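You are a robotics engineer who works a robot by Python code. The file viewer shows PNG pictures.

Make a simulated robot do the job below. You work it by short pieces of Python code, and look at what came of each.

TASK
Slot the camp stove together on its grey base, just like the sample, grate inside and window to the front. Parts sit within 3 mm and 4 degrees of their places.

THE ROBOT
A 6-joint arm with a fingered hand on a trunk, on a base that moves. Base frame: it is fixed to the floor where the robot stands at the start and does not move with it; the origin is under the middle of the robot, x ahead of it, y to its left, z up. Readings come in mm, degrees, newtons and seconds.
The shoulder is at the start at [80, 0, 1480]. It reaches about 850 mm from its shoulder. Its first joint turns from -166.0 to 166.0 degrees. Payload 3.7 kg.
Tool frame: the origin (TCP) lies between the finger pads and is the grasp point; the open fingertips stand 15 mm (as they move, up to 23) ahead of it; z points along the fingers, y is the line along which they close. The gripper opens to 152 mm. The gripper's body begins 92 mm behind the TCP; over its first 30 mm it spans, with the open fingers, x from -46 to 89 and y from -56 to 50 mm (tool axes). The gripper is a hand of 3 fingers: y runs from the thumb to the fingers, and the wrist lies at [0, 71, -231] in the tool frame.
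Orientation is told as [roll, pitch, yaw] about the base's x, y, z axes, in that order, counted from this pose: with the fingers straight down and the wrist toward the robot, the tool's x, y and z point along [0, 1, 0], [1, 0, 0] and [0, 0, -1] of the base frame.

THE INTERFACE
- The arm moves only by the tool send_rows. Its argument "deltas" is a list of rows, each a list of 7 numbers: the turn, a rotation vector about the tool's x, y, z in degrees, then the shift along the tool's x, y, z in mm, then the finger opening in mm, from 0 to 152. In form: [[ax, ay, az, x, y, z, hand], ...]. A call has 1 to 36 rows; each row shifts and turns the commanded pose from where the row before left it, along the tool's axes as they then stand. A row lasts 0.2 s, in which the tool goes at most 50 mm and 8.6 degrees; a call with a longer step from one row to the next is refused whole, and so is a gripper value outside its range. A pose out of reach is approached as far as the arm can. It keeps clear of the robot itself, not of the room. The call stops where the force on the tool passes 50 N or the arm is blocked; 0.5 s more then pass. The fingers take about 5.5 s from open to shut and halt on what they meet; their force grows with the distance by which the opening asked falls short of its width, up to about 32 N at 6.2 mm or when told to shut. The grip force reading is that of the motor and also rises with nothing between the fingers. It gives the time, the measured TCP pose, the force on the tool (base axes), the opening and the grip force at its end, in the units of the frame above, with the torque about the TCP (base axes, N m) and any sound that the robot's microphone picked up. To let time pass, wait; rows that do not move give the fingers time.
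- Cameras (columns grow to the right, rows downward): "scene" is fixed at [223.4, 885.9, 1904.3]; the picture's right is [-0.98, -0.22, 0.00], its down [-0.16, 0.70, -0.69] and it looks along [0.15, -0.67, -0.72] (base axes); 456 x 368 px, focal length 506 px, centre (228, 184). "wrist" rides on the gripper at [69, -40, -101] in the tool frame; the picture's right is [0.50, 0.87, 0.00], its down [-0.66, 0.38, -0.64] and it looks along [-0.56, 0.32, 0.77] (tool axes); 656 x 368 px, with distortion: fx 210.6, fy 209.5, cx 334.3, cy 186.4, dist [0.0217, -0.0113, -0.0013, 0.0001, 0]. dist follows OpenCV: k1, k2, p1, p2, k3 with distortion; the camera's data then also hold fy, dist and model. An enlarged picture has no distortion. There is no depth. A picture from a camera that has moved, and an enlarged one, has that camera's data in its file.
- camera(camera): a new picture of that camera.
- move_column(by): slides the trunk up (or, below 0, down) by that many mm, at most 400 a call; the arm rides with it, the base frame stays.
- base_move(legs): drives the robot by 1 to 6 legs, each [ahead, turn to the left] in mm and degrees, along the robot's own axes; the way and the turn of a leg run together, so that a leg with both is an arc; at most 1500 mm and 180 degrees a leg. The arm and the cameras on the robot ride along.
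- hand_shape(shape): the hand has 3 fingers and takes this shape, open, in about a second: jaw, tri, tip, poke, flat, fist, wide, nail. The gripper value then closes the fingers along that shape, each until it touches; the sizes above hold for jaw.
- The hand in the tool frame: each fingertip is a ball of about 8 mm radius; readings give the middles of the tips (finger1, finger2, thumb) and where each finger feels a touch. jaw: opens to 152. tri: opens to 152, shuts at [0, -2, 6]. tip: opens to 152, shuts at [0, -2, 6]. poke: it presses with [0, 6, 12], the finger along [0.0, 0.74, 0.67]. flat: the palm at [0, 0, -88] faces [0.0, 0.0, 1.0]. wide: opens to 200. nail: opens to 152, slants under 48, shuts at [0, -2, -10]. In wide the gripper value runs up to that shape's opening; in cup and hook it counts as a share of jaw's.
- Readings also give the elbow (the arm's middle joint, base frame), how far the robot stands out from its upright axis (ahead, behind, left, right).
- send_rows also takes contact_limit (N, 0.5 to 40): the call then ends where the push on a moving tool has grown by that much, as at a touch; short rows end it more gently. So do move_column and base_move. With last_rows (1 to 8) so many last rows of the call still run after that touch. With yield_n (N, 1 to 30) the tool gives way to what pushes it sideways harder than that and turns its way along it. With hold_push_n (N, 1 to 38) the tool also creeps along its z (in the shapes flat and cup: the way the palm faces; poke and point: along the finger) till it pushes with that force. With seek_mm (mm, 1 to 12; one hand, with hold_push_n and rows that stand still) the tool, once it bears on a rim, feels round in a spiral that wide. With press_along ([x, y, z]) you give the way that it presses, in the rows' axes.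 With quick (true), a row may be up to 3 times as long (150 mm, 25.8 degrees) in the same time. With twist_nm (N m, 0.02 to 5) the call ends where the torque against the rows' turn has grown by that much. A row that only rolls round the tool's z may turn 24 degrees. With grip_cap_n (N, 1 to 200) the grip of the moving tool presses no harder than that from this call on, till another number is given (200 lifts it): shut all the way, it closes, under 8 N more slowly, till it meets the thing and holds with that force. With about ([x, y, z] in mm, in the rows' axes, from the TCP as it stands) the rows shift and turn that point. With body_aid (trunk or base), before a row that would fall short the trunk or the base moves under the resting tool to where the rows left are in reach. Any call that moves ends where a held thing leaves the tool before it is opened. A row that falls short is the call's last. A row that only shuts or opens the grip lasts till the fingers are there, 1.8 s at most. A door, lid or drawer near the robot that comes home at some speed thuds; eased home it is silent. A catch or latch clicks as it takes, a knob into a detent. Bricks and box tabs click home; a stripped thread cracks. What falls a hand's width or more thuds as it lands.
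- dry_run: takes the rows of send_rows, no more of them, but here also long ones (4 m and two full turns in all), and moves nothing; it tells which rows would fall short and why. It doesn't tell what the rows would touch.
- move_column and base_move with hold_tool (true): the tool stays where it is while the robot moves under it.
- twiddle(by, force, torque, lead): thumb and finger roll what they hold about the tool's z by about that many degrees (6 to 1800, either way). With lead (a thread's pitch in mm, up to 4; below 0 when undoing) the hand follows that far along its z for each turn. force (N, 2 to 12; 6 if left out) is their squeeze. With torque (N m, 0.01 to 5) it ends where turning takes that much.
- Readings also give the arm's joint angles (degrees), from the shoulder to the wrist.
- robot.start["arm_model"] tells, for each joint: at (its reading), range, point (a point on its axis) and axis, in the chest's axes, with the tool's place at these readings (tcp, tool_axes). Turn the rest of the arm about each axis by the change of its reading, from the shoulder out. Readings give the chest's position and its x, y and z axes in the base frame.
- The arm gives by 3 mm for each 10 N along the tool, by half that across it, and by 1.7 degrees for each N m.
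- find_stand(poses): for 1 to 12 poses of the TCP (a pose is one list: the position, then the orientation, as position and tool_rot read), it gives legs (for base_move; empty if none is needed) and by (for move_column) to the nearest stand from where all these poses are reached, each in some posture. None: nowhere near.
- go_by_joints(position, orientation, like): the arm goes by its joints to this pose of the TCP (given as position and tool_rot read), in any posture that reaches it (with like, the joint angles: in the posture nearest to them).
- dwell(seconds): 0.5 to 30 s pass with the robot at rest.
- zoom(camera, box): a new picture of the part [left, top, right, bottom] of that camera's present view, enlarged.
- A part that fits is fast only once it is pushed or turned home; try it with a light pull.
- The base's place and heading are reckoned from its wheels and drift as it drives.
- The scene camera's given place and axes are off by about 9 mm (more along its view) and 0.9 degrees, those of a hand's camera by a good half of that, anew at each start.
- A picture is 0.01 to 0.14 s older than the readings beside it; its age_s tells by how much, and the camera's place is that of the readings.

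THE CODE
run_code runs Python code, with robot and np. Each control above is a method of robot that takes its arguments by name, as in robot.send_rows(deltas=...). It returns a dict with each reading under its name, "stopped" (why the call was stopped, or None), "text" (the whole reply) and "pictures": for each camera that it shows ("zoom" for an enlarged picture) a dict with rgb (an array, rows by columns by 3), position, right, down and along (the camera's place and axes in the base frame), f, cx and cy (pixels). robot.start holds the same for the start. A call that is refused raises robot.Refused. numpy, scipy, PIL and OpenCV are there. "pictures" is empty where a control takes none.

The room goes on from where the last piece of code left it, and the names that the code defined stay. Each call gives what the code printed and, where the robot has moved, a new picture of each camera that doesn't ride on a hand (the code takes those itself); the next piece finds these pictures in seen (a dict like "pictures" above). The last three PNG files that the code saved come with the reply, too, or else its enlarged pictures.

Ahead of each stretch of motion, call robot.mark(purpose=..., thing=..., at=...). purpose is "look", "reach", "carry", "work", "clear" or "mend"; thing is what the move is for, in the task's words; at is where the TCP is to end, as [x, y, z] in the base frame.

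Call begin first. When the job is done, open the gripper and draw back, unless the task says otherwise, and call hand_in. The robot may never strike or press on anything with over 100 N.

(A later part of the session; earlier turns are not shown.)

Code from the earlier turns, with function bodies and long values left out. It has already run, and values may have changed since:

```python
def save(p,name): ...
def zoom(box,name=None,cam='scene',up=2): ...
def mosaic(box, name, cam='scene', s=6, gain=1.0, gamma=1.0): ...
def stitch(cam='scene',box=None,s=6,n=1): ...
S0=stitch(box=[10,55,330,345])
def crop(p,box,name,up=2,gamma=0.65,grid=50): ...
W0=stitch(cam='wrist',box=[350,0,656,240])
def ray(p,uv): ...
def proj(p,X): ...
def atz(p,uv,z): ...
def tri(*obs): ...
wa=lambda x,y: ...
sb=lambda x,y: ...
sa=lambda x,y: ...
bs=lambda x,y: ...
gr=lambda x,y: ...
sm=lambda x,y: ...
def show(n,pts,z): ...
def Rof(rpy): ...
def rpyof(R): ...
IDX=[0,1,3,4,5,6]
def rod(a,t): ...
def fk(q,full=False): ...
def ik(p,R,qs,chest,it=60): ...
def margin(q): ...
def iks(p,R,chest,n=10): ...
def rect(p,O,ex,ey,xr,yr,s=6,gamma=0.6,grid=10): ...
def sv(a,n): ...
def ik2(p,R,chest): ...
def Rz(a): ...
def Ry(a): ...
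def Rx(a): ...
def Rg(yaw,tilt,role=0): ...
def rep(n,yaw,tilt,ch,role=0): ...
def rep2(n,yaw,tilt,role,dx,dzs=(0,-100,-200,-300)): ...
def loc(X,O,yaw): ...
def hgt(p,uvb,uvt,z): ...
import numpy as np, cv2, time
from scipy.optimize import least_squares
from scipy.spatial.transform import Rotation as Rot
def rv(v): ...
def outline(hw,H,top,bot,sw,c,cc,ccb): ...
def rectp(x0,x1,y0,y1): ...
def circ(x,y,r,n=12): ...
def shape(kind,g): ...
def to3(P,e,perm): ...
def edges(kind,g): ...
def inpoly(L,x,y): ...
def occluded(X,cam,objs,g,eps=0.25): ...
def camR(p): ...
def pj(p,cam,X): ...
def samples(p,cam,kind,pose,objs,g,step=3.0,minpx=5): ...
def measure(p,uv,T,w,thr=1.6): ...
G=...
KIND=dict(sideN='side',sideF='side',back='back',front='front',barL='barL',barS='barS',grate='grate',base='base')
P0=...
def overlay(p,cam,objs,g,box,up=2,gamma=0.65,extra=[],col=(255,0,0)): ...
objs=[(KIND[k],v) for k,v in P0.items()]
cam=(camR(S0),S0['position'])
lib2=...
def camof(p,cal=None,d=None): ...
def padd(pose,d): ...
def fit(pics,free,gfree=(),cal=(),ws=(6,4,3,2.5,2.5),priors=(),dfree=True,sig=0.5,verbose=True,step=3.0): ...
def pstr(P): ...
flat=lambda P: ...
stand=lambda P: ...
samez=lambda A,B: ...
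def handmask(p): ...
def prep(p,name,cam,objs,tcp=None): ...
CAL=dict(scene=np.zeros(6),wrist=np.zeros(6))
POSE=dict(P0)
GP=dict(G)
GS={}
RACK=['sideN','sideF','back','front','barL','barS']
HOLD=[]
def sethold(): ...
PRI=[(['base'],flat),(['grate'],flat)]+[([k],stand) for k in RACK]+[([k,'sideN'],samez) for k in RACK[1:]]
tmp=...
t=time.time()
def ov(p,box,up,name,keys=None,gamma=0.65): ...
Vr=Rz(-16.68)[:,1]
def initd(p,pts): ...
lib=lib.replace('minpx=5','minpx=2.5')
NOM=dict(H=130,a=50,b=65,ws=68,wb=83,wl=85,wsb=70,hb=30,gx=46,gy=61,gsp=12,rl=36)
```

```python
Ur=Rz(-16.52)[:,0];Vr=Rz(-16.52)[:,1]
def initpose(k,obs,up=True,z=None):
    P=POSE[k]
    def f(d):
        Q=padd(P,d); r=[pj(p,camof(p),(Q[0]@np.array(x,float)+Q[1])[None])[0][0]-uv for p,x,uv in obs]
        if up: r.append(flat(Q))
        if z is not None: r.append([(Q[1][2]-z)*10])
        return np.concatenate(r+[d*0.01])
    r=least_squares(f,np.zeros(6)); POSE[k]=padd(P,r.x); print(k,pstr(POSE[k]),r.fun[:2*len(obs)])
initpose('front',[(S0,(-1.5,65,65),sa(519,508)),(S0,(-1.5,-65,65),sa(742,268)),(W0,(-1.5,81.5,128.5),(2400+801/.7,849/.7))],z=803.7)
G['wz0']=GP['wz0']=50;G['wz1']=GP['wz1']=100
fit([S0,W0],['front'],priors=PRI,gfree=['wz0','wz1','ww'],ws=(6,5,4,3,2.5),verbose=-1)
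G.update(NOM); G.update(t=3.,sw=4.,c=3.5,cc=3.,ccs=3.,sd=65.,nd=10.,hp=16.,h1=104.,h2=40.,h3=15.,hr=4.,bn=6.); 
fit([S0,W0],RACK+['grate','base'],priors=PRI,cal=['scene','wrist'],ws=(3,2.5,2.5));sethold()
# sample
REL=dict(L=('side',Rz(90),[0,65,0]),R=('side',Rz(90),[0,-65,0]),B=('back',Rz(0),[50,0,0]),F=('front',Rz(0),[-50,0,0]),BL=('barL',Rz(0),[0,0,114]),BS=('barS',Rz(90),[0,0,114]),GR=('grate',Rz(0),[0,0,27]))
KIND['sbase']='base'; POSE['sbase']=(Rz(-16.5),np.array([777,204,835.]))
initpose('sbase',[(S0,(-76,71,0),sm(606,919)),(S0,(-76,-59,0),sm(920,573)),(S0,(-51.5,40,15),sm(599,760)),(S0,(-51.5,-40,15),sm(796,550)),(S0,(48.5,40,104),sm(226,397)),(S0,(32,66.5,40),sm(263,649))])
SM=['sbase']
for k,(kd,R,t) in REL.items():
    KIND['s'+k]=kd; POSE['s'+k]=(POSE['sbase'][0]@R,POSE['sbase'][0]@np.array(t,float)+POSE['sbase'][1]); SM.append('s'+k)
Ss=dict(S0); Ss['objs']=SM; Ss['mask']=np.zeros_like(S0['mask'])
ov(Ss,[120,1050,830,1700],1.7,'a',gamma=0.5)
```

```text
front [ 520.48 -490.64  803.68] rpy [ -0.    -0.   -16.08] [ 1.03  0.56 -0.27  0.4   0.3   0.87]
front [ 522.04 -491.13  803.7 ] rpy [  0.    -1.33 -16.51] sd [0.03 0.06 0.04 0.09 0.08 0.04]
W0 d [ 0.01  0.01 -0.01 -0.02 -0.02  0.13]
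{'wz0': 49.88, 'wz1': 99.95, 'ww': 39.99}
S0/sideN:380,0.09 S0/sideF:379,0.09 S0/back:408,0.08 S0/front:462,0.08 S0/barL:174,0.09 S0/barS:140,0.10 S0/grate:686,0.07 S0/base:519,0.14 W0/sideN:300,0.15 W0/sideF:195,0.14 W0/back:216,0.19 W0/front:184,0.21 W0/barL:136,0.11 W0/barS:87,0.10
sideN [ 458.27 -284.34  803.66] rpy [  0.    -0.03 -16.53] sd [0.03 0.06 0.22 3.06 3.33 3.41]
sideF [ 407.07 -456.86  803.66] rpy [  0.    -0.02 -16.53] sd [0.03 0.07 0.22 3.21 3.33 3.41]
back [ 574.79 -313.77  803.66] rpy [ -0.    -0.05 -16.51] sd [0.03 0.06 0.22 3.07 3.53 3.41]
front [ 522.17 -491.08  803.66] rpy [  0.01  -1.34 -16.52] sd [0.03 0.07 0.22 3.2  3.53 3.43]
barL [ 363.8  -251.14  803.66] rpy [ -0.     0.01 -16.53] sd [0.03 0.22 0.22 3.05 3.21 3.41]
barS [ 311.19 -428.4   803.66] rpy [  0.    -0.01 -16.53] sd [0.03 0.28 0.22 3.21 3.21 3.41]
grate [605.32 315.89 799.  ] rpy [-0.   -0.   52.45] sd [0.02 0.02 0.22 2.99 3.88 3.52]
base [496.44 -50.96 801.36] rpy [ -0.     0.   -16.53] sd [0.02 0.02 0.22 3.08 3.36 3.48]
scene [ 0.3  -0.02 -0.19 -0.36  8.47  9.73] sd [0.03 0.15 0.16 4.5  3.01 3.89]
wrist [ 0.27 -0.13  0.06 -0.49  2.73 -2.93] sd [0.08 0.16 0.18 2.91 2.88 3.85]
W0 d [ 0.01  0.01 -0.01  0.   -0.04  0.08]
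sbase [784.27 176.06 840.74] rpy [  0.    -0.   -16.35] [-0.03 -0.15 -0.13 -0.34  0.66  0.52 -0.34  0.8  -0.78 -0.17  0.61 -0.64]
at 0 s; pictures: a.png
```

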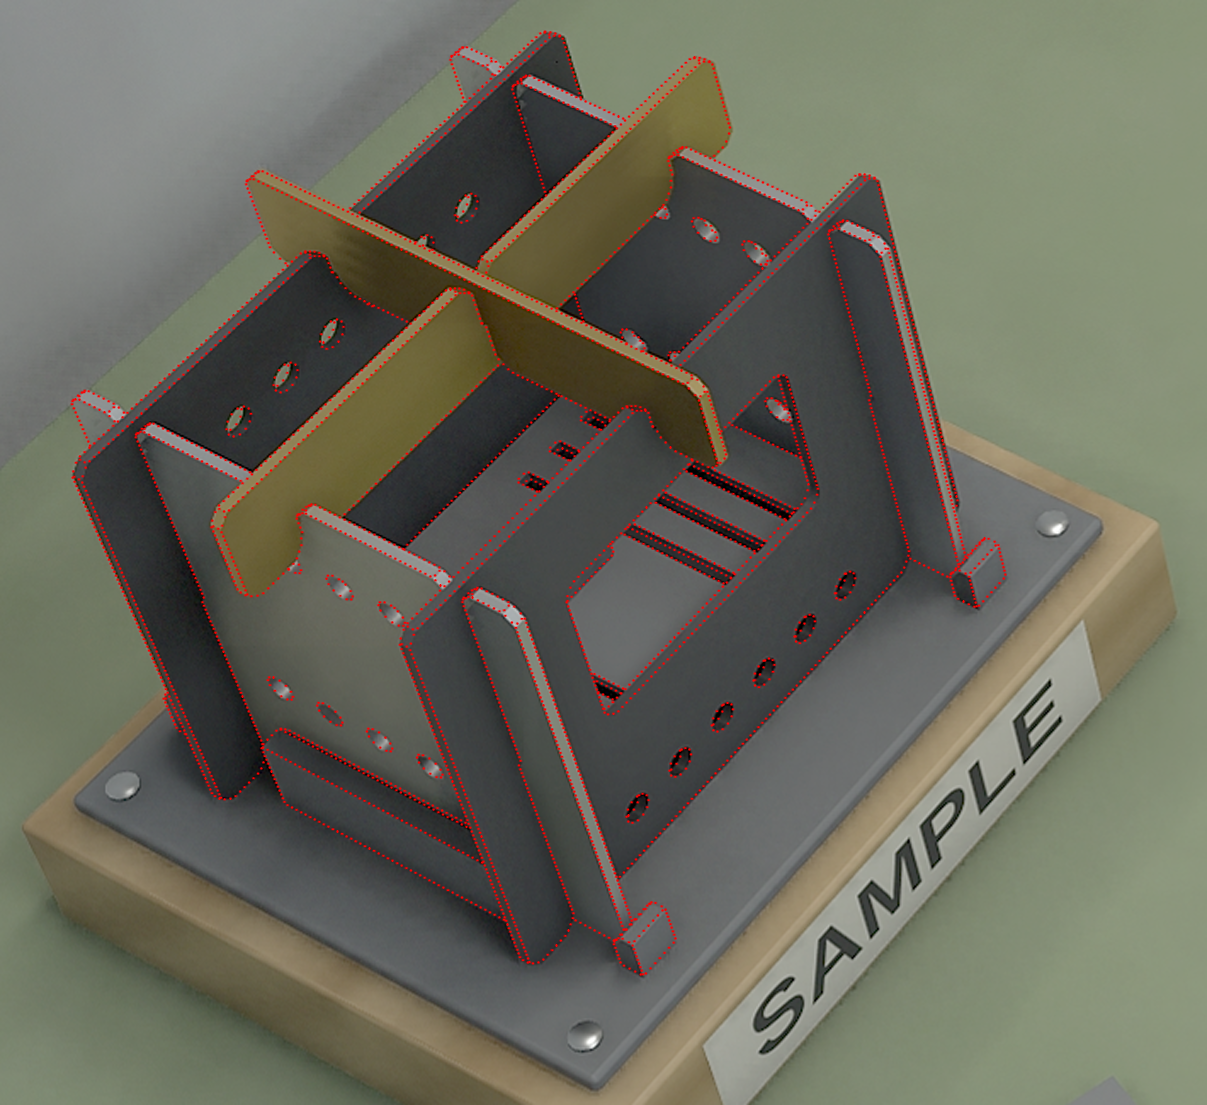

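```python
lib3=r'''
ST={'r':robot.start}
def upd(r):
    ST['r']=r; return r
def cur():
    r=ST['r']; return Rof(r['tool_rot']),np.array(r['position'],float)
def brief(r=None):
    r=r or ST['r']
    print('\n'.join(l for l in r['text'].split('\n') if not l.startswith(('stands out','chest axes','shape','elbow'))))
def rvec(R): return np.degrees(Rot.from_matrix(R).as_rotvec())
def plan(wps,hand,v=36.,w=7.,blend=25.,start=None,acc=10.):
    """wps: list of (R,p); smooth path from the present pose"""
    R0_,p0=start or cur()
    K=v/w
    X=[np.r_[p0,0,0,0]]+[np.r_[p,K*rvec(R@R0_.T)] for R,p in wps]; X=np.array(X)
    pts=[X[0]]
    for i in range(1,len(X)-1):
        a,b=X[i-1]-X[i],X[i+1]-X[i]; la,lb=np.linalg.norm(a),np.linalg.norm(b)
        bl=blend[i-1] if np.ndim(blend) else blend
        A=X[i]+a/la*min(bl,la*(0.5 if i>1 else 0.9)); B=X[i]+b/lb*min(bl,lb*(0.5 if i<len(X)-2 else 0.9))
        pts+=[(1-t)**2*A+2*t*(1-t)*X[i]+t*t*B for t in np.linspace(0,1,15)]
    pts=np.array(pts+[X[-1]]); d=np.diff(pts,axis=0)
    s=np.r_[0,np.cumsum(np.maximum(np.linalg.norm(d[:,:3],axis=1),np.linalg.norm(d[:,3:],axis=1))+1e-9)]
    n=1
    while True:
        k=np.arange(n); sp=np.minimum(v,acc*(np.minimum(k,n-1-k)+0.7))
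        if sp.sum()>=s[-1]: break
        n+=1
    ss=np.cumsum(sp)/sp.sum()*s[-1]
    Y=np.array([np.interp(ss,s,pts[:,j]) for j in range(6)]).T
    poses=[(rv(y[3:]/K)@R0_,y[:3]) for y in Y]; rows=[]; R,p=R0_,p0
    for Rn,pn in poses:
        rows.append([*map(float,rvec(R.T@Rn)),*map(float,R.T@(pn-p)),float(hand)]); R,p=Rn,pn
    return rows,poses
def check(poses,dz=0,every=2,q=None):
    q=np.array(ST['r']['joint angles'] if q is None else q); ch=np.array(ST['r']['chest position'])+[0,0,dz]
    for i,(R,p) in enumerate(poses):
        q,e=ik(p,R,q,ch)
        if i%every==0 or i==len(poses)-1 or e>0.5 or margin(q)<1: print(i,np.round(p),np.round(rpyof(R)),np.round(q[IDX]),'err %.1f margin %.1f'%(e,margin(q)))
    return q
def send(rows,**k):
    r=upd(robot.send_rows(deltas=rows,**k)); brief(r); return r
RT=12.67
def grasp_pose(P,role,h,tilt=0.,s=0.,t=3.):
    """P: plate pose (x normal). role: hand yaw minus plate yaw. tips' middle at height h on the plate"""
    R=P[0]@Rx(-tilt)@Rof([0,0,role]); r=(16+t)/1.5
    tips=np.array([[r*.866,r/2,6],[-r*.866,r/2,6],[0,-r,6]])@R.T@P[0]
    mid=np.array([(tips[:,0].max()+tips[:,0].min())/2,tips[:,1].mean(),tips[:,2].mean()])
    return R,P[1]+P[0]@(np.array([0,s,h])-mid)
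'''
open('lib3.py','w').write(lib3); exec(lib3)
Rg_,pg=grasp_pose(POSE['sideN'],60,114); print(rpyof(Rg_),pg)
rows,poses=plan([(Rof([0,0,24]),np.array([270,-420,1015.])),(Rg_,pg+[0,0,48])],56,blend=150,v=30)
check(poses); print(len(rows)); print(robot.dry_run(deltas=rows)['text'])
```

```text
[-0.02 -0.02 43.47] [ 455.18 -283.43  923.66]
0 [  75. -480. 1089.] [ 0. -0.  1.] [  82.   37.   80.  -45. -115. -104.] err 0.0 margin -0.2
1 [  91. -475. 1084.] [ 0. -0.  3.] [  80.   36.   81.  -45. -115. -103.] err 0.0 margin -0.1
2 [ 114. -468. 1074.] [ 0. -0.  5.] [  77.   35.   82.  -45. -115. -103.] err 0.0 margin 0.3
3 [ 141. -460. 1064.] [ 0. -0.  9.] [  74.   33.   82.  -44. -114. -102.] err 0.0 margin 0.8
4 [ 167. -451. 1054.] [ 0. -0. 12.] [  70.   32.   82.  -44. -113. -101.] err 0.0 margin 1.5
6 [ 220. -431. 1036.] [ 0. -0. 18.] [  63.   30.   81.  -43. -112.  -98.] err 0.0 margin 2.9
8 [ 271. -407. 1019.] [ 0. -0. 24.] [  56.   29.   79.  -43. -111.  -95.] err 0.0 margin 4.1
10 [ 321. -379. 1004.] [-0. -0. 29.] [  49.   29.   77.  -42. -110.  -91.] err 0.0 margin 5.3
12 [ 369. -347.  992.] [-0. -0. 34.] [  41.   30.   73.  -41. -109.  -87.] err 0.0 margin 6.5
14 [ 415. -313.  981.] [-0. -0. 39.] [  34.   32.   67.  -40. -107.  -83.] err 0.0 margin 8.1
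16 [ 450. -287.  973.] [-0. -0. 43.] [  29.   34.   60.  -39. -105.  -79.] err 0.0 margin 10.2
17 [ 455. -283.  972.] [-0. -0. 43.] [  29.   35.   59.  -39. -104.  -79.] err 0.0 margin 10.6
18
every row is in reach
fingertips at the last pose, as now bent (base frame): [[437.0, -203.0, 965.0], [537.0, -309.0, 965.0], [395.0, -343.0, 965.0]]
at 0 s; pictures: scene
```

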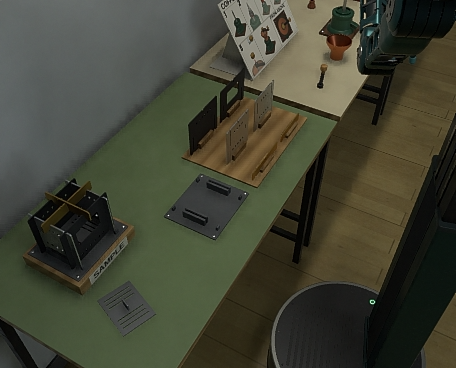

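```python
robot.mark(purpose='reach',thing='first side plate',at=pg.round(1).tolist())
r=send(rows)
w=robot.camera(camera='wrist')['pictures']['wrist']
crop(w,[0,0,656,368],'a',1.6,gamma=0.8)
zoom([170,20,320,190],'b')
```

```text
t: 4.1
position: [456.0, -285.8, 971.3]
tool_rot: [-0.2, -0.1, 43.3]
ft_force: [-0.9, -0.5, -0.1]
ft_torque: [0.02, 0.01, 0.0]
gripper_width: 54.6
finger_force: 0.0
fingertips: [[30.5, 17.6, 6.1], [-30.0, 18.2, 5.8], [0.0, -36.4, 6.0]]
joint angles: [29.0, 35.0, 0.0, 58.9, -39.1, -104.1, -78.6]
joints allow a turn about the tool's z of: [60.0, -90.0]
trunk travel left (down, up): [-840.0, 0.0]
robot x, y, heading: [2.5, -0.4, -0.1]
chest position: [-0.8, -1.2, 1479.8]
at 4 s; pictures: scene, a.png, b.png
```

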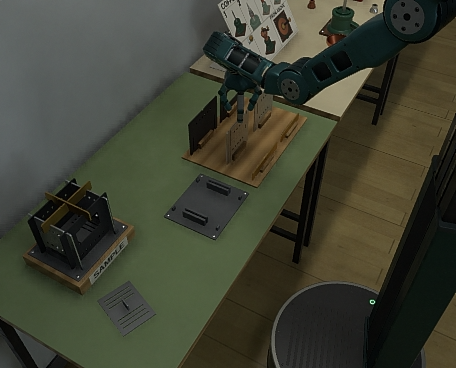

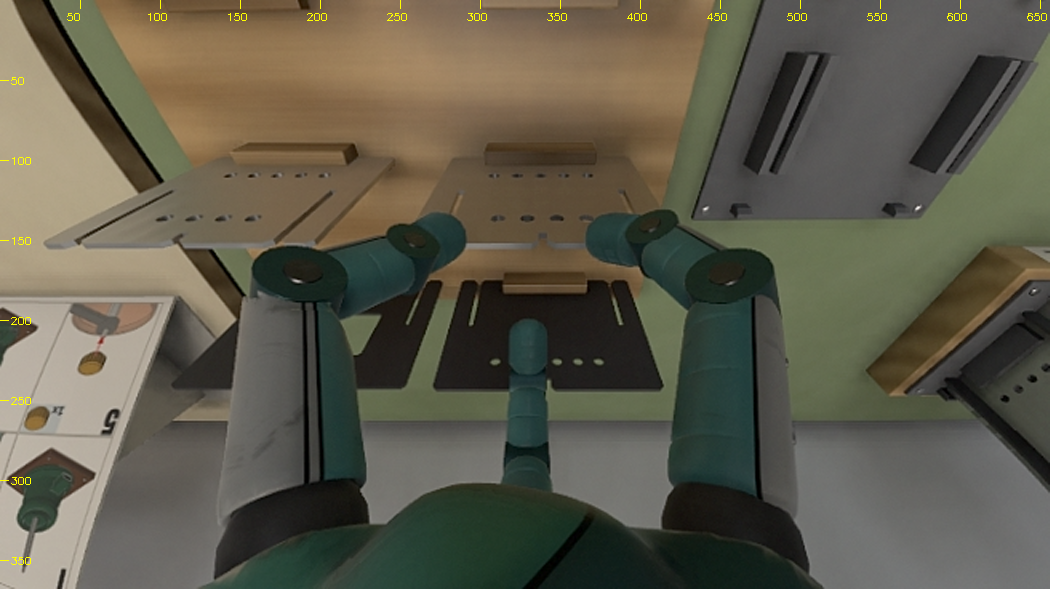

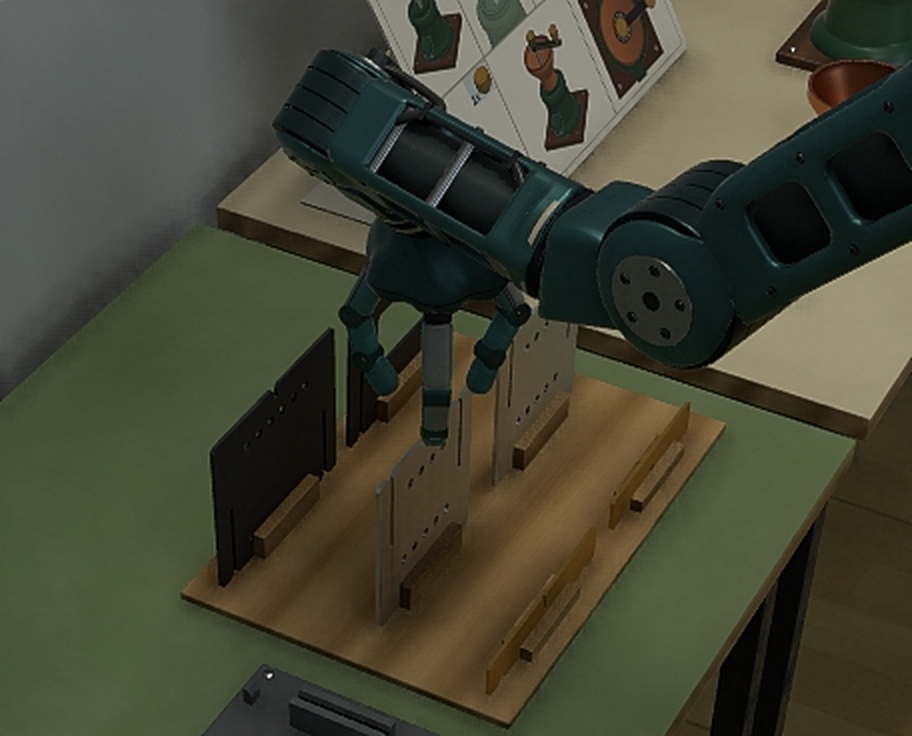

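```python
def fkpose(r):
    p,R=fk(np.array(r['joint angles'])); A=np.array(r['chest axes']).T; return A@R,A@p+r['chest position']
for r_ in (robot.start,ST['r']):
    R,p=fkpose(r_); print(p,rpyof(R),r_['position'],r_['tool_rot'])
PICS={}
def take(name,cam,objs,box=None):
    p=stitch(cam=cam,box=box); prep(p,name,cam,objs,ST['r']['position']); p['r']=ST['r']; p['tool']=cur(); PICS[name]=p; return p
t=time.time()
W1=take('W1','wrist',RACK+['base'],[20,0,656,260]); 
S1=take('S1','scene',RACK,[200,70,290,170]); print(time.time()-t)
R,p=cur(); print((W1['position']-p)@R, R.T@camR(W1))
ov(W1,[600,0,3936,1560],0.42,'a'); crop(W1,[1400,700,2600,1500],'b',1); crop(S1,[1300,480,1620,800],'c',3)
```

```text
[  69.6  -483.69 1091.67] [0.04 0.03 0.02] [69.3, -482.0, 1091.6] [0.1, 0.0, 0.1]
[ 455.62 -286.31  972.55] [-0.24 -0.13 43.31] [456.0, -285.8, 971.3] [-0.2, -0.1, 43.3]
35.65439200401306
[  70.78  -39.15 -100.92] [[ 0.5  -0.66 -0.56]
 [ 0.87  0.38  0.32]
 [-0.   -0.64  0.76]]
at 4 s; pictures: a.png, b.png, c.png
```

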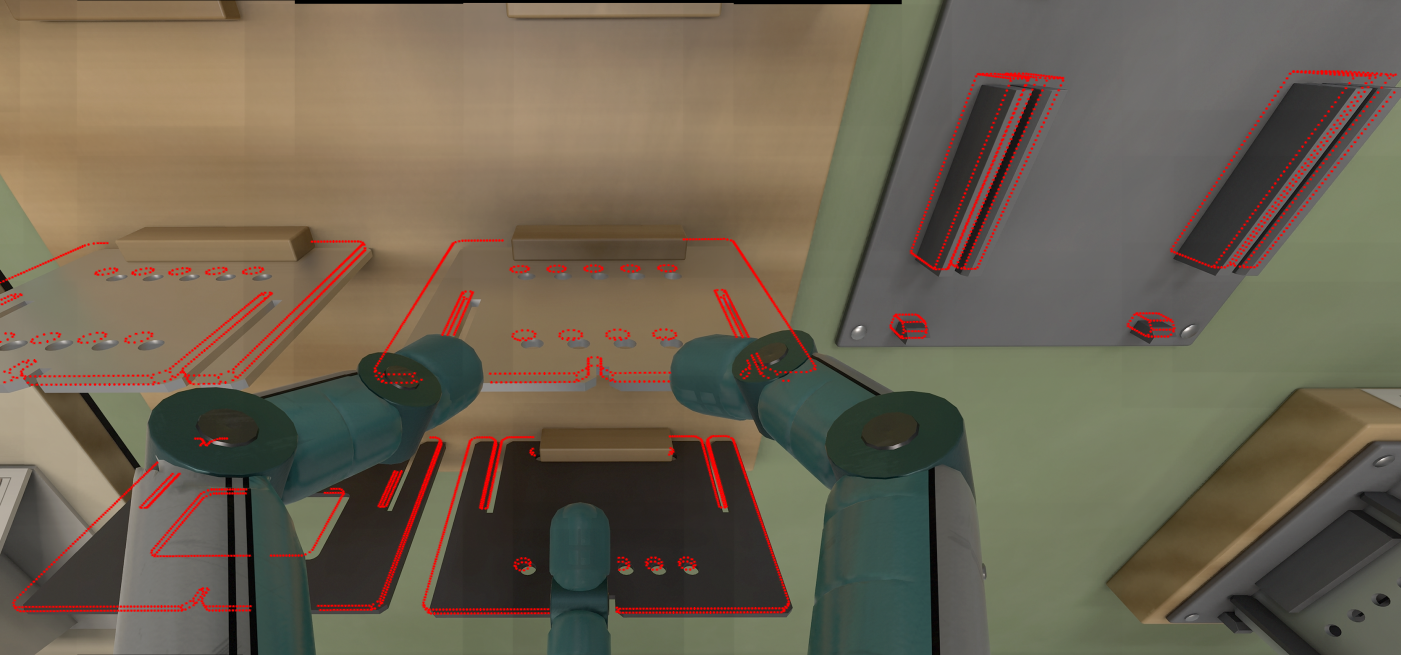

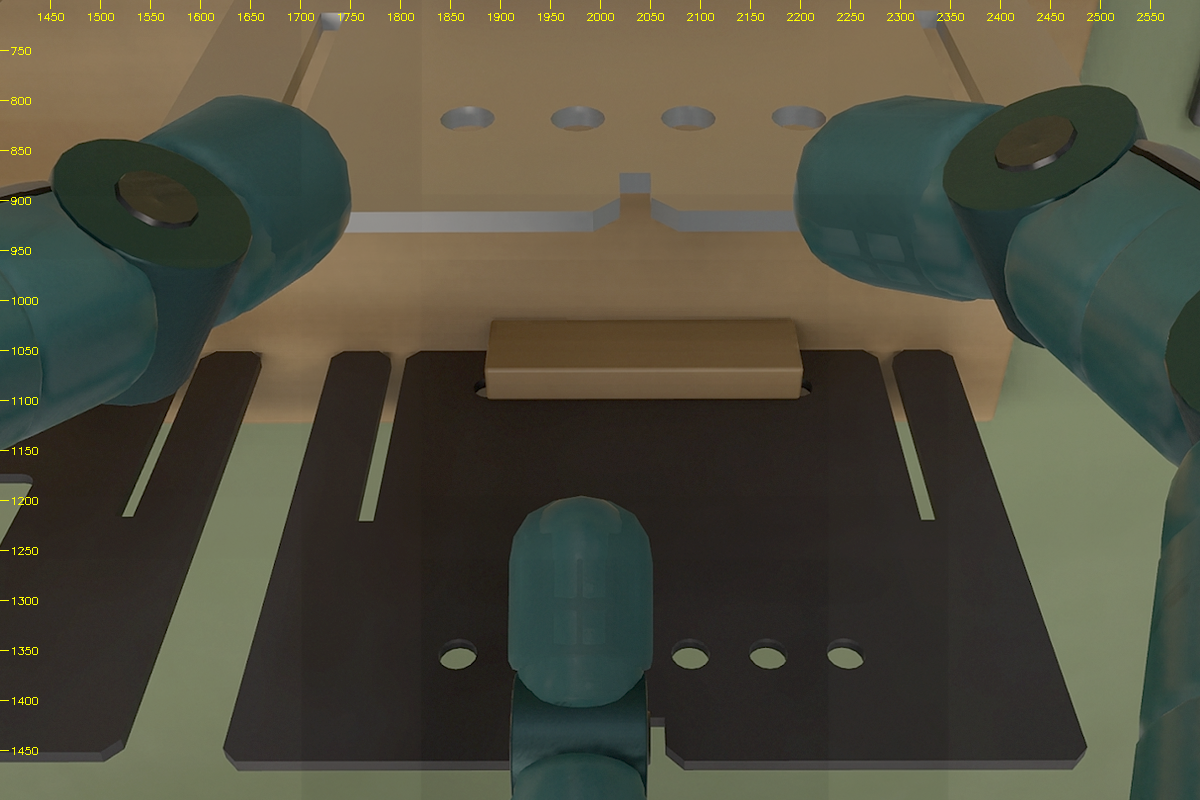

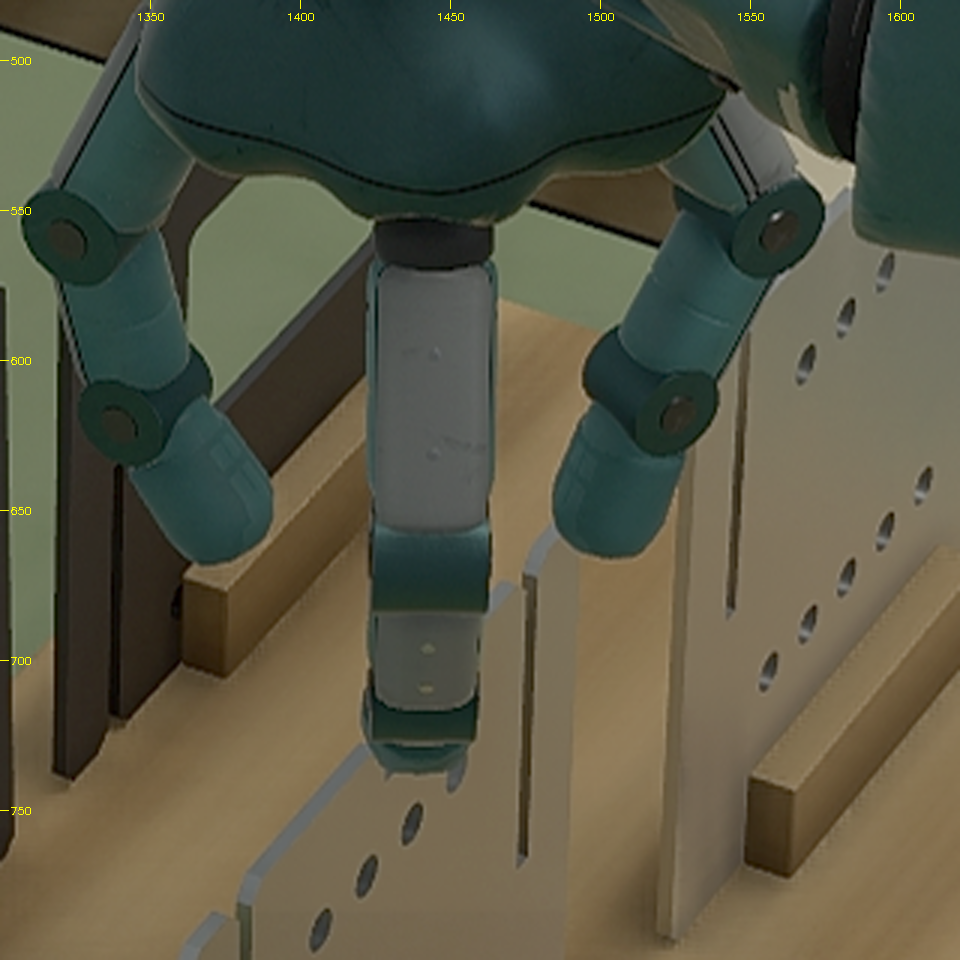

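```python
MP=np.array([69.28,-40,-101.]); c40,s40=np.cos(np.radians(40)),np.sin(np.radians(40)); c30=np.sqrt(3)/2
MR=np.c_[[.5,c30,0],[-c40*c30,c40*.5,-s40],[-s40*c30,s40*.5,c40]]
def toolest(r,p=None,show=False):
    L=[(Rof(r['tool_rot']),np.array(r['position'],float)),fkpose(r)]
    if p is not None:
        R=camR(p)@MR.T; L.append((R,p.setdefault('pos_raw',np.array(p['position']))-R@MP))
    if show:
        for R,t in L: print(t,rpyof(R))
    return Rot.from_matrix([l[0] for l in L]).mean().as_matrix(),np.mean([l[1] for l in L],0)
def setw(p,show=False):
    R,t=toolest(p['r'],p,show); p['tool']=(R,t); p['tcp']=t; p['position']=t+R@MP; p['R0']=R@MR
W0['r']=robot.start; setw(W0,1); setw(W1,1)
def toolof(p,d=None):
    d=p['d'] if d is None else d
    return rv(d[:3])@p['tool'][0],p['tool'][1]+d[3:]
def take(name,cam,objs,box=None):
    p=stitch(cam=cam,box=box); prep(p,name,cam,objs,ST['r']['position']); p['r']=ST['r']; PICS[name]=p
    if cam=='wrist': setw(p)
    return p
# extra generic residuals (numerical derivative over cal and d)
lib2=lib2.replace("step=3.0):","step=3.0,extra=None):").replace("            dx=-np.linalg.solve(Hs,bs_)","""            if extra:
                r=extra();J=[];I=[]
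                for key,o in ix.items():
                    if key[0]=='o': continue
                    vec=CAL[key[1]] if key[0]=='c' else pics[key[1]]['d']
                    for j in range(6):
                        vec[j]+=0.01;J.append((extra()-r)*100);vec[j]-=0.01;I.append(o+j)
                J=np.array(J).T; Hs[np.ix_(I,I)]+=J.T@J; bs_[I]+=J.T@r
            dx=-np.linalg.solve(Hs,bs_)""")
exec(lib2)
PRI=[(['base'],flat),(['grate'],flat)]+[([k],stand) for k in RACK]+[([k,'sideN'],samez) for k in RACK[1:]]
wb=lambda x,y:(1400+x,700+y)
initd(W1,[('sideN',(-1.5,-24,104),wb(467,118)),('sideN',(-1.5,24,104),wb(798,118)),('back',(0,-40,104),wb(458,655)),('back',(0,40,104),wb(845,654)),('back',(0,-65,65),wb(366,521)),('back',(0,65,65),wb(928,520)),('sideF',(-1.5,32,40),(600+261/.42,277/.42)),('sideN',(-1.5,32,40),(600+674/.42,275/.42))])
fit([W1],[],ws=(6,4,3))
tips1=np.array(W1['r']['fingertips'])
TW=np.array([(2293,890),(1981,1267),(1655,890.)]); TS=np.array([(1440,720),(1372.7,650.7),(1502.3,649.3)])
def tipres():
    R,t=toolof(W1); X=tips1@R.T+t
    return np.r_[((pj(W1,camof(W1),X)[0]-TW)/7).ravel(),((pj(S1,camof(S1),X)[0]-TS)/2).ravel()]
print(tipres())
fit([S0,W0,W1],RACK+['grate','base'],priors=PRI,cal=['scene','wrist'],ws=(6,4,3,2.5,2.5),extra=tipres);sethold()
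print(tipres())
ov(W1,[600,0,3936,1560],0.42,'a')
```

```text
[  69.3 -482.  1091.6] [0.1 0.  0.1]
[  69.6  -483.69 1091.67] [0.04 0.03 0.02]
[  70.01 -481.71 1090.77] [-0.05 -0.01  0.07]
[ 456.  -285.8  971.3] [-0.2 -0.1 43.3]
[ 455.62 -286.31  972.55] [-0.24 -0.13 43.31]
[ 455.77 -284.14  971.35] [-0.25 -0.21 43.24]
[-0.15 -0.46  0.04 -4.26 -0.11 -0.68] [ 0.17  0.92  0.77 -0.37  0.44  0.21 -0.41  0.26 -0.61  0.83  0.99  0.19  0.96 -1.16 -2.49 -0.77 -0.51 -1.55  0.15 -0.53 -0.01 -0.09]
W1/sideN:300,0.36 W1/sideF:419,0.23 W1/back:402,0.48 W1/front:247,0.41 W1/base:457,0.50
W1 d [-0.11 -0.01  0.07 -3.81 -0.18 -0.73]
[ 4.05 -0.88  5.4  -1.29  5.6  -1.43  1.92 -1.13  3.22  0.04  1.1   0.06]
S0/sideN:382,0.09 S0/sideF:381,0.09 S0/back:432,0.08 S0/front:477,0.08 S0/barL:176,0.10 S0/barS:144,0.10 S0/grate:686,0.06 S0/base:519,0.14 W0/sideN:299,0.17 W0/sideF:195,0.14 W0/back:222,0.24 W0/front:184,0.19 W0/barL:136,0.10 W0/barS:86,0.10 W1/sideN:298,0.22 W1/sideF:421,0.15 W1/back:401,0.21 W1/front:229,0.12 W1/base:458,0.32
sideN [ 459.36 -279.97  807.7 ] rpy [  0.    -0.01 -16.5 ] sd [0.02 0.04 0.11 0.62 0.7  0.81]
sideF [ 408.31 -452.52  807.7 ] rpy [  0.    -0.02 -16.5 ] sd [0.02 0.04 0.11 0.61 0.7  0.81]
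back [ 575.94 -309.31  807.7 ] rpy [  0.    -0.05 -16.48] sd [0.02 0.05 0.11 0.63 0.83 0.81]
front [ 523.41 -486.69  807.71] rpy [  0.01  -1.34 -16.5 ] sd [0.02 0.05 0.11 0.61 0.83 0.82]
barL [ 364.9  -246.83  807.71] rpy [ -0.   -0.  -16.5] sd [0.03 0.22 0.11 0.63 0.64 0.81]
barS [ 312.38 -424.13  807.71] rpy [  0.    -0.02 -16.5 ] sd [0.03 0.28 0.12 0.61 0.64 0.81]
grate [606.13 320.48 803.12] rpy [-0.   -0.   52.48] sd [0.02 0.02 0.12 0.66 1.54 1.12]
base [497.39 -46.19 805.78] rpy [  0.     0.   -16.49] sd [0.02 0.02 0.11 0.85 0.68 0.82]
scene [ 0.3  -0.04 -0.21 -1.93  8.67  3.83] sd [0.03 0.08 0.08 2.35 1.   1.02]
wrist [ 0.23 -0.09 -0.01  2.84  2.25 -7.85] sd [0.06 0.09 0.09 0.43 0.39 0.76]
W0 d [-0.02 -0.01 -0.04  0.37  0.1   0.03]
W1 d [-0.01  0.03  0.03 -0.38 -0.15  0.04]
[-2.35  1.02  1.53 -1.46  2.58  0.37  0.43 -1.61  1.95 -0.23 -0.41 -0.18]
at 4 s; pictures: a.png
```

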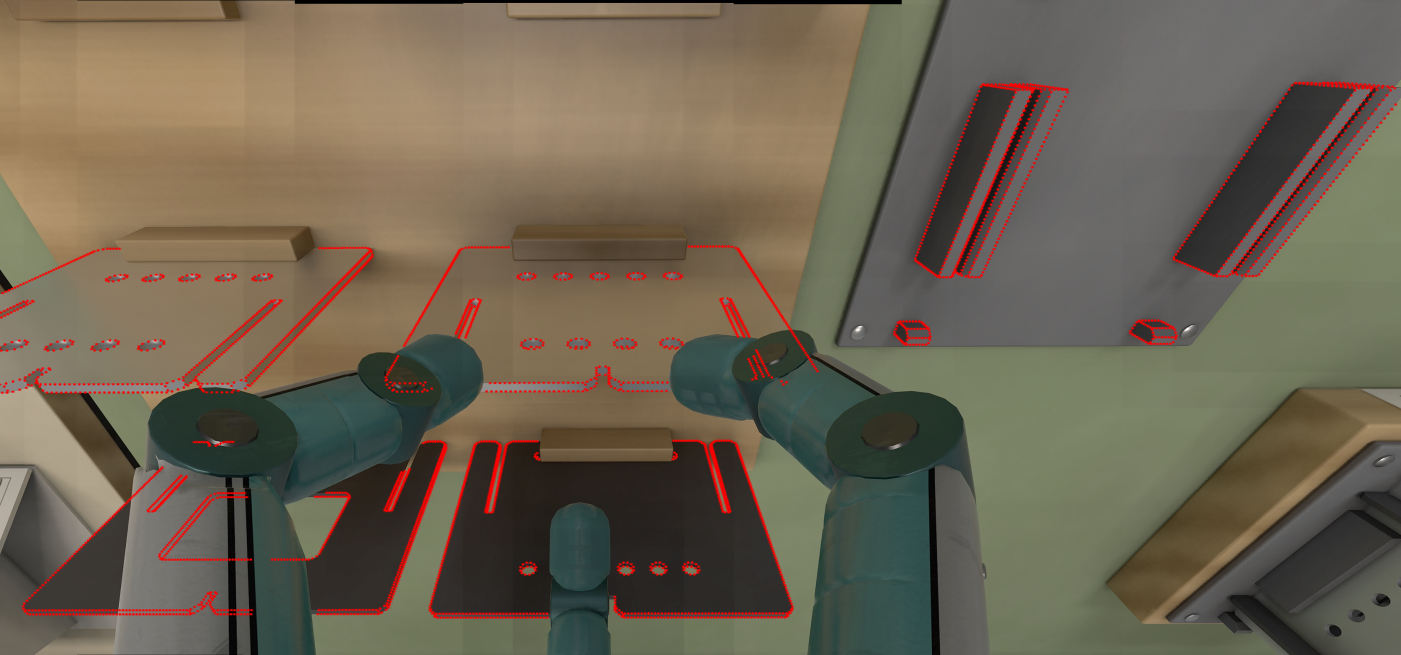

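```python
def cur():
    r=ST['r']
    for p in PICS.values():
        if p['cam']=='wrist' and p['r'] is r: return toolof(p)
    return toolest(r)
Rg_,pg=grasp_pose(POSE['sideN'],60,114); print(rpyof(Rg_),pg)
rows,poses=plan([(Rg_,pg+[0,0,25]),(Rg_,pg)],36,v=12,acc=5,blend=10)
robot.mark(purpose='reach',thing='first side plate',at=pg.round(1).tolist())
r=send(rows,contact_limit=6)
if not r['stopped']:
    r=send([[0,0,0,0,0,0,0]]*2,grip_cap_n=25)
w=robot.camera(camera='wrist')['pictures']['wrist']
zoom([230,70,440,230],'a',cam='wrist')
zoom([200,70,280,165],'b')
```

```text
[-0.   -0.01 43.5 ] [ 456.31 -279.08  927.7 ]
t: 6.4
position: [455.5, -279.0, 927.6]
tool_rot: [0.1, 0.2, 43.6]
ft_force: [0.1, 0.6, 1.1]
ft_torque: [0.02, 0.0, 0.01]
gripper_width: 35.1
finger_force: 0.0
fingertips: [[22.3, 13.2, 6.5], [-23.4, 13.0, 5.7], [0.4, -26.8, 5.6]]
joint angles: [28.2, 36.6, 0.0, 45.8, -38.0, -95.8, -71.2]
joints allow a turn about the tool's z of: [20.0, -90.0]
trunk travel left (down, up): [-840.0, 0.0]
robot x, y, heading: [2.5, -0.4, -0.1]
chest position: [-0.5, -1.1, 1479.8]
t: 8.5
position: [455.7, -279.2, 927.3]
tool_rot: [0.1, 0.1, 43.6]
ft_force: [0.6, -0.5, -0.8]
mean force: [-0.03, -0.05, 0.06]
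ft_torque: [-0.03, -0.02, 0.01]
gripper_width: 2.0
finger_force: 25.0
fingertips: [[5.0, 2.4, 4.7], [-9.0, 4.9, 7.0], [0.2, -6.7, 4.2]]
touch: [-, [-4.7, 2.3, 5.5], -]
joint angles: [28.2, 36.6, 0.0, 45.8, -38.0, -95.7, -71.2]
joints allow a turn about the tool's z of: [20.0, -90.0]
trunk travel left (down, up): [-840.0, 0.0]
robot x, y, heading: [2.5, -0.4, -0.1]
chest position: [-0.4, -1.3, 1479.7]
at 9 s; pictures: scene, a.png, b.png
```

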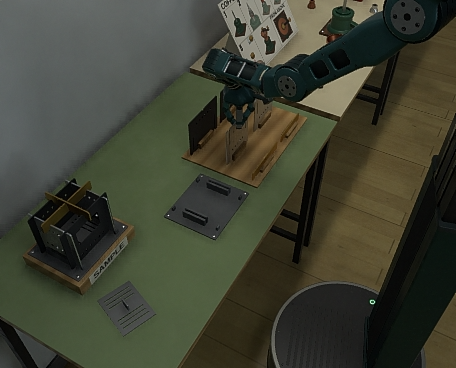

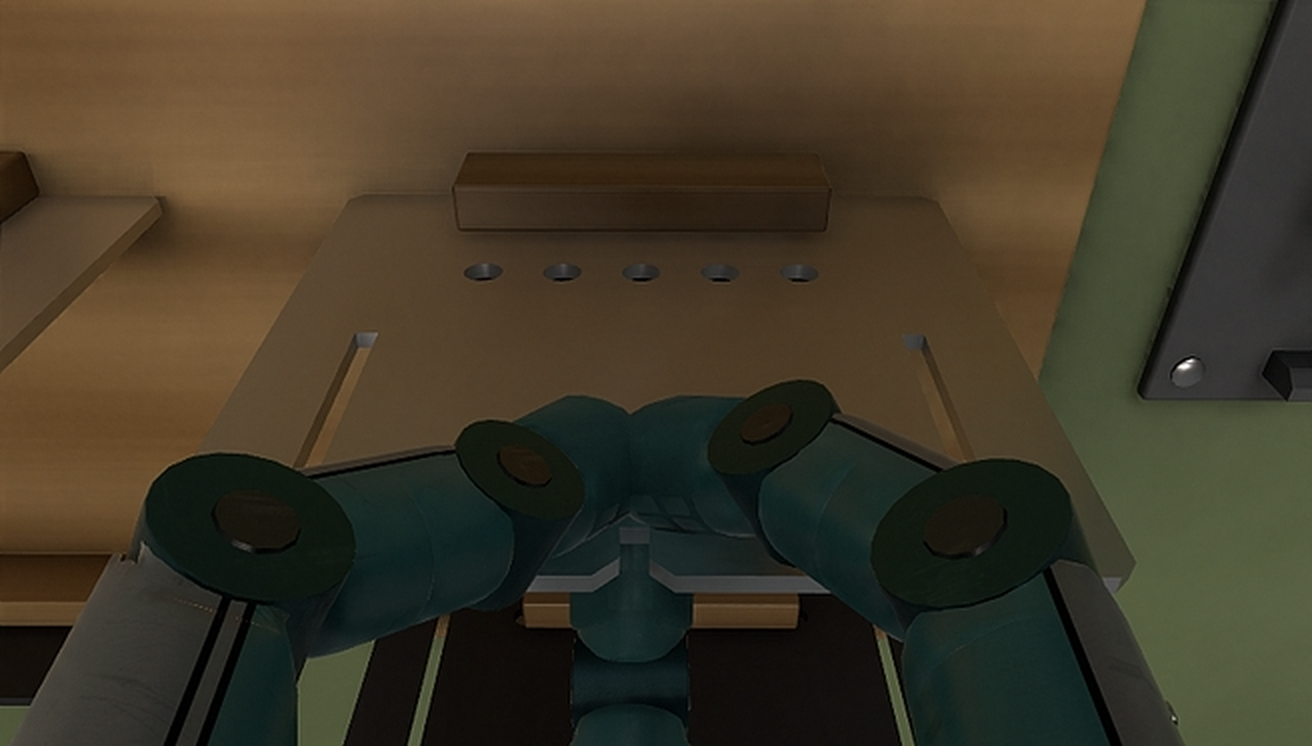

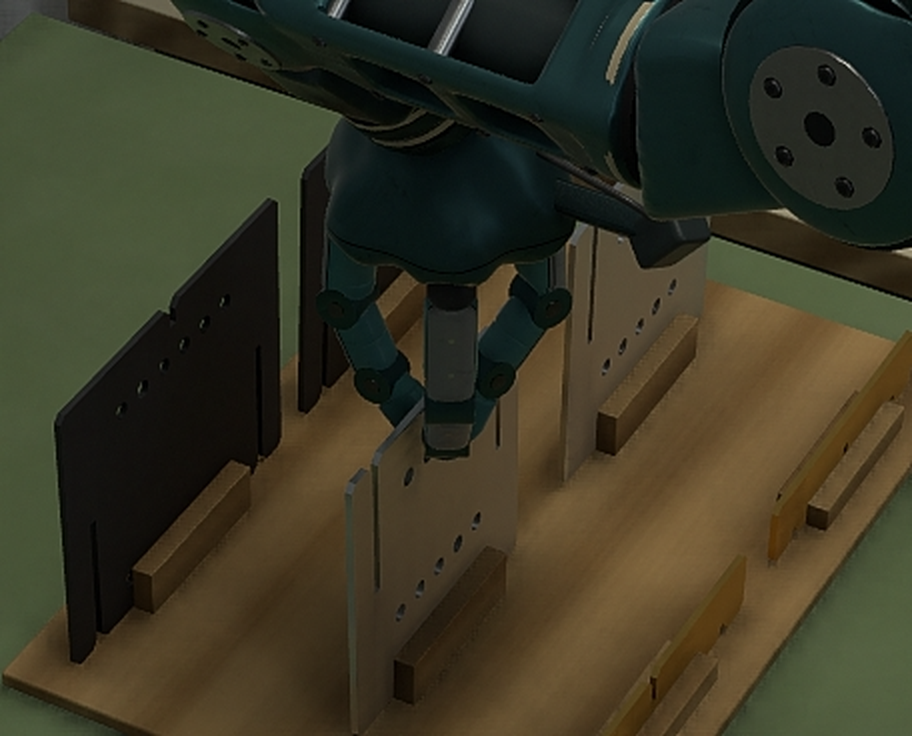

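```python
W2=take('W2','wrist',['sideN','sideF','base','back'],[120,0,560,210])
POSE['sideN0']=POSE['sideN'];KIND['sideN0']='side'
RACK0={k:POSE[k] for k in RACK+['grate']}
def polymask(p,polys):
    m=np.zeros(p['mask'].shape,np.uint8)
    for P in polys: cv2.fillPoly(m,[np.array(P,np.int32)],1)
    p['mask']=p['mask']|(m>0)
W2['skip']=['sideN']; fit([W2],[],ws=(8,6,4,3,2.5)); W2['skip']=[]
fit([W2],['sideN'],ws=(8,6,4,3,2.5))
def inhand(p,k):
    R,t=toolof(p); return R.T@POSE[k][0],R.T@(POSE[k][1]-t)
print(toolof(W2)[1],rpyof(toolof(W2)[0]),pstr(inhand(W2,'sideN')))
ov(W2,[1200,400,2900,1260],0.8,'a')
```

```text
W2/sideF:187,0.19 W2/base:213,0.28 W2/back:13,1.32
W2 d [-0.    0.01  0.08  0.46  0.02 -0.21]
W2/sideN:257,0.17 W2/sideF:187,0.19 W2/base:213,0.28 W2/back:13,1.32
sideN [ 458.97 -279.75  807.79] rpy [  0.05   1.31 -16.5 ] sd [0.06 0.06 0.06 0.07 0.09 0.09]
W2 d [-0.    0.01  0.08  0.46  0.02 -0.21]
[ 456.66 -279.23  926.81] [ 0.09  0.13 43.69] [ -2.17   1.57 119.02] rpy [-179.89   -1.17  150.19]
at 9 s; pictures: a.png
```

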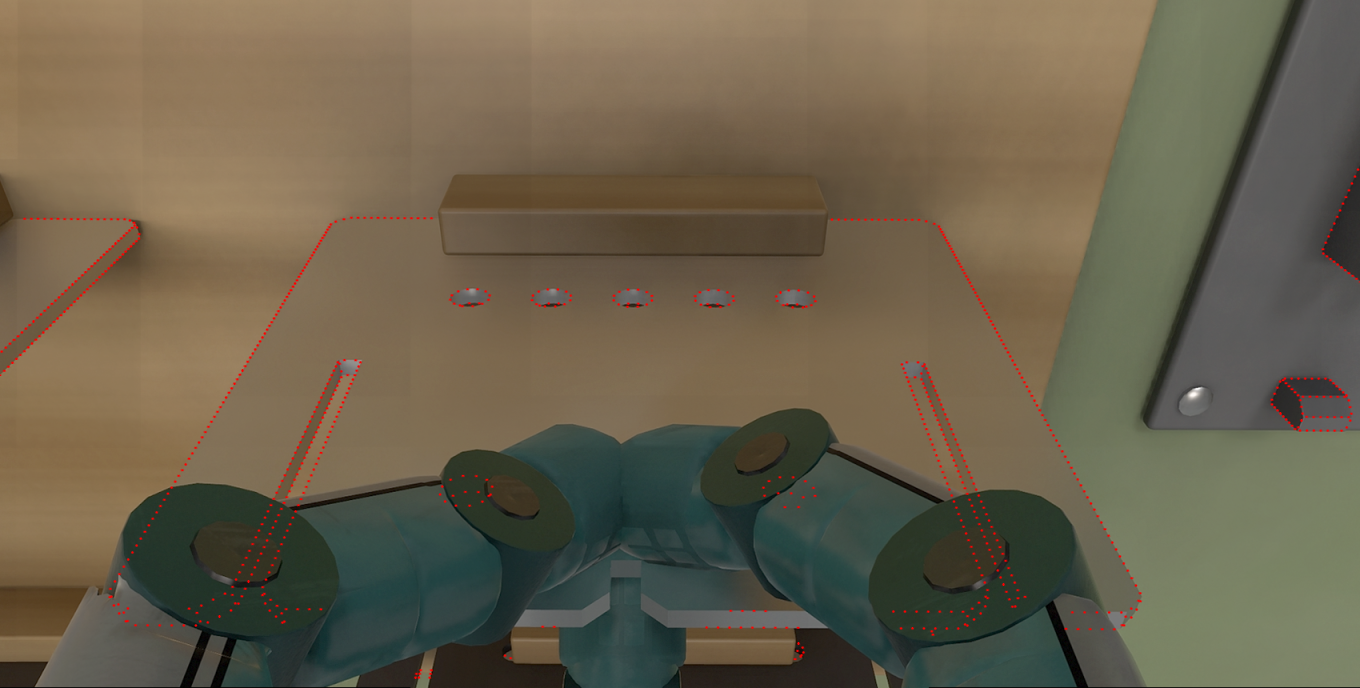

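```python
R,p=cur()
Tg={k:(POSE['base'][0]@Rr,POSE['base'][0]@np.array(t,float)+POSE['base'][1]) for k,(kd,Rr,t) in REL.items()}
def toolfor(T,ih): 
    R=T[0]@ih[0].T; return R,T[1]-R@ih[1]
IH=inhand(W2,'sideN'); Rt,pt=toolfor(Tg['L'],IH); print(rpyof(Rt),pt)
robot.mark(purpose='carry',thing='first side plate',at=pt.round(1).tolist())
rows,_=plan([(R,p+[0,0,13])],0,v=6,acc=3)
r=send(rows+[[0]*7]*2)
zoom([230,70,440,230],'a',cam='wrist')
```

```text
[ -1.07  -0.49 133.71] [514.45  11.24 924.72]
t: 9.8
position: [457.6, -277.9, 940.2]
tool_rot: [0.1, 0.1, 43.6]
ft_force: [0.1, 0.5, -2.6]
mean force: [0.08, -0.38, -2.01]
ft_torque: [0.0, -0.02, -0.01]
gripper_width: 2.0
finger_force: 25.3
fingertips: [[5.0, 2.4, 4.7], [-9.0, 4.9, 7.0], [0.2, -6.7, 4.2]]
touch: [-, [-5.0, 2.7, 6.4], -]
joint angles: [28.2, 35.9, 0.0, 50.2, -38.2, -98.6, -73.4]
joints allow a turn about the tool's z of: [30.0, -90.0]
trunk travel left (down, up): [-840.0, 0.0]
robot x, y, heading: [2.5, -0.4, -0.1]
chest position: [-0.2, -1.4, 1479.7]
at 10 s; pictures: scene, a.png
```

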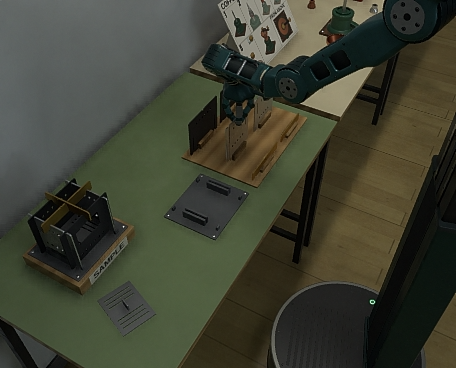

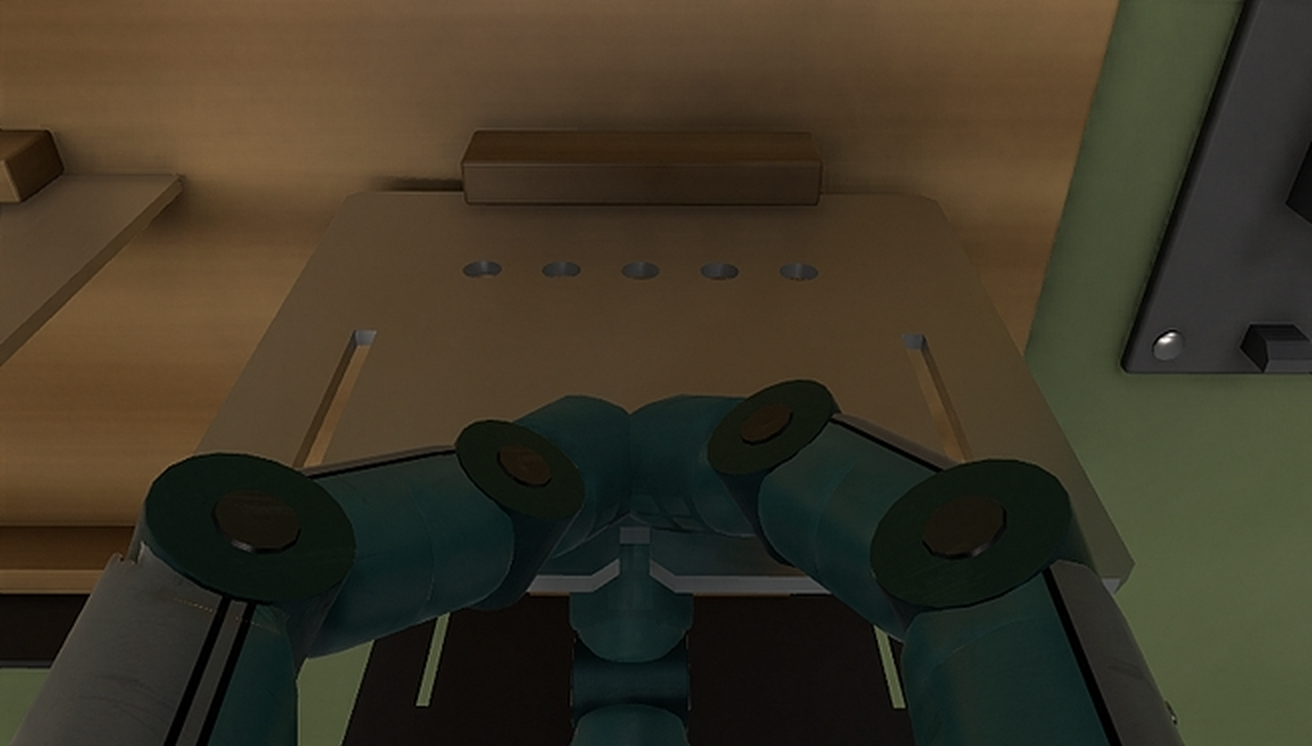

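```python
R,p=cur()
rows,poses=plan([(R,p+[0,0,42]),(Rt,pt+[0,0,56]),(Rt,pt+[0,0,35])],0,v=26,w=6,acc=7,blend=[22,15])
check(poses,every=3)
r=send(rows+[[0]*7]*2)
w=robot.camera(camera='wrist')['pictures']['wrist']
crop(w,[0,0,656,368],'a',1.6,gamma=0.8)
zoom([150,130,260,245],'b')
```

```text
0 [ 458. -279.  945.] [ 0.  0. 44.] [  28.   36.   52.  -38. -100.  -74.] err 0.0 margin 15.3
3 [ 461. -260.  982.] [ 0.  0. 49.] [  26.   32.   67.  -40. -106.  -84.] err 0.0 margin 8.9
6 [ 472. -205.  982.] [-0. -0. 67.] [  18.   26.   77.  -41. -103.  -95.] err 0.0 margin 11.8
9 [ 483. -150.  982.] [-0. -0. 84.] [  11.   21.   85.  -40.  -99. -104.] err 0.0 margin 15.9
12 [494. -95. 981.] [ -1.  -1. 101.] [   4.   18.   90.  -38.  -94. -112.] err 0.0 margin 20.7
15 [504. -40. 981.] [ -1.  -1. 118.] [  -3.   17.   92.  -35.  -89. -120.] err 0.0 margin 26.1
18 [514.  10. 976.] [ -1.  -0. 133.] [  -9.   16.   91.  -31.  -83. -127.] err 0.0 margin 32.2
20 [514.  11. 960.] [ -1.  -0. 134.] [  -9.   16.   88.  -31.  -80. -126.] err 0.0 margin 35.1
t: 14.5
position: [513.9, 12.9, 958.6]
tool_rot: [-1.1, -0.6, 133.6]
ft_force: [0.2, -0.1, -1.7]
mean force: [0.15, 0.21, -2.46]
ft_torque: [-0.04, 0.0, -0.01]
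gripper_width: 1.9
finger_force: 24.7
fingertips: [[5.0, 2.4, 4.7], [-9.0, 4.9, 7.0], [0.2, -6.7, 4.2]]
touch: [-, [-5.0, 3.0, 5.9], -]
joint angles: [-8.6, 15.5, 0.0, 88.8, -31.2, -79.9, -125.9]
joints allow a turn about the tool's z of: [70.0, -40.0]
trunk travel left (down, up): [-840.0, 0.0]
robot x, y, heading: [2.5, -0.4, -0.1]
chest position: [-0.1, -0.8, 1479.7]
at 15 s; pictures: scene, a.png, b.png
```

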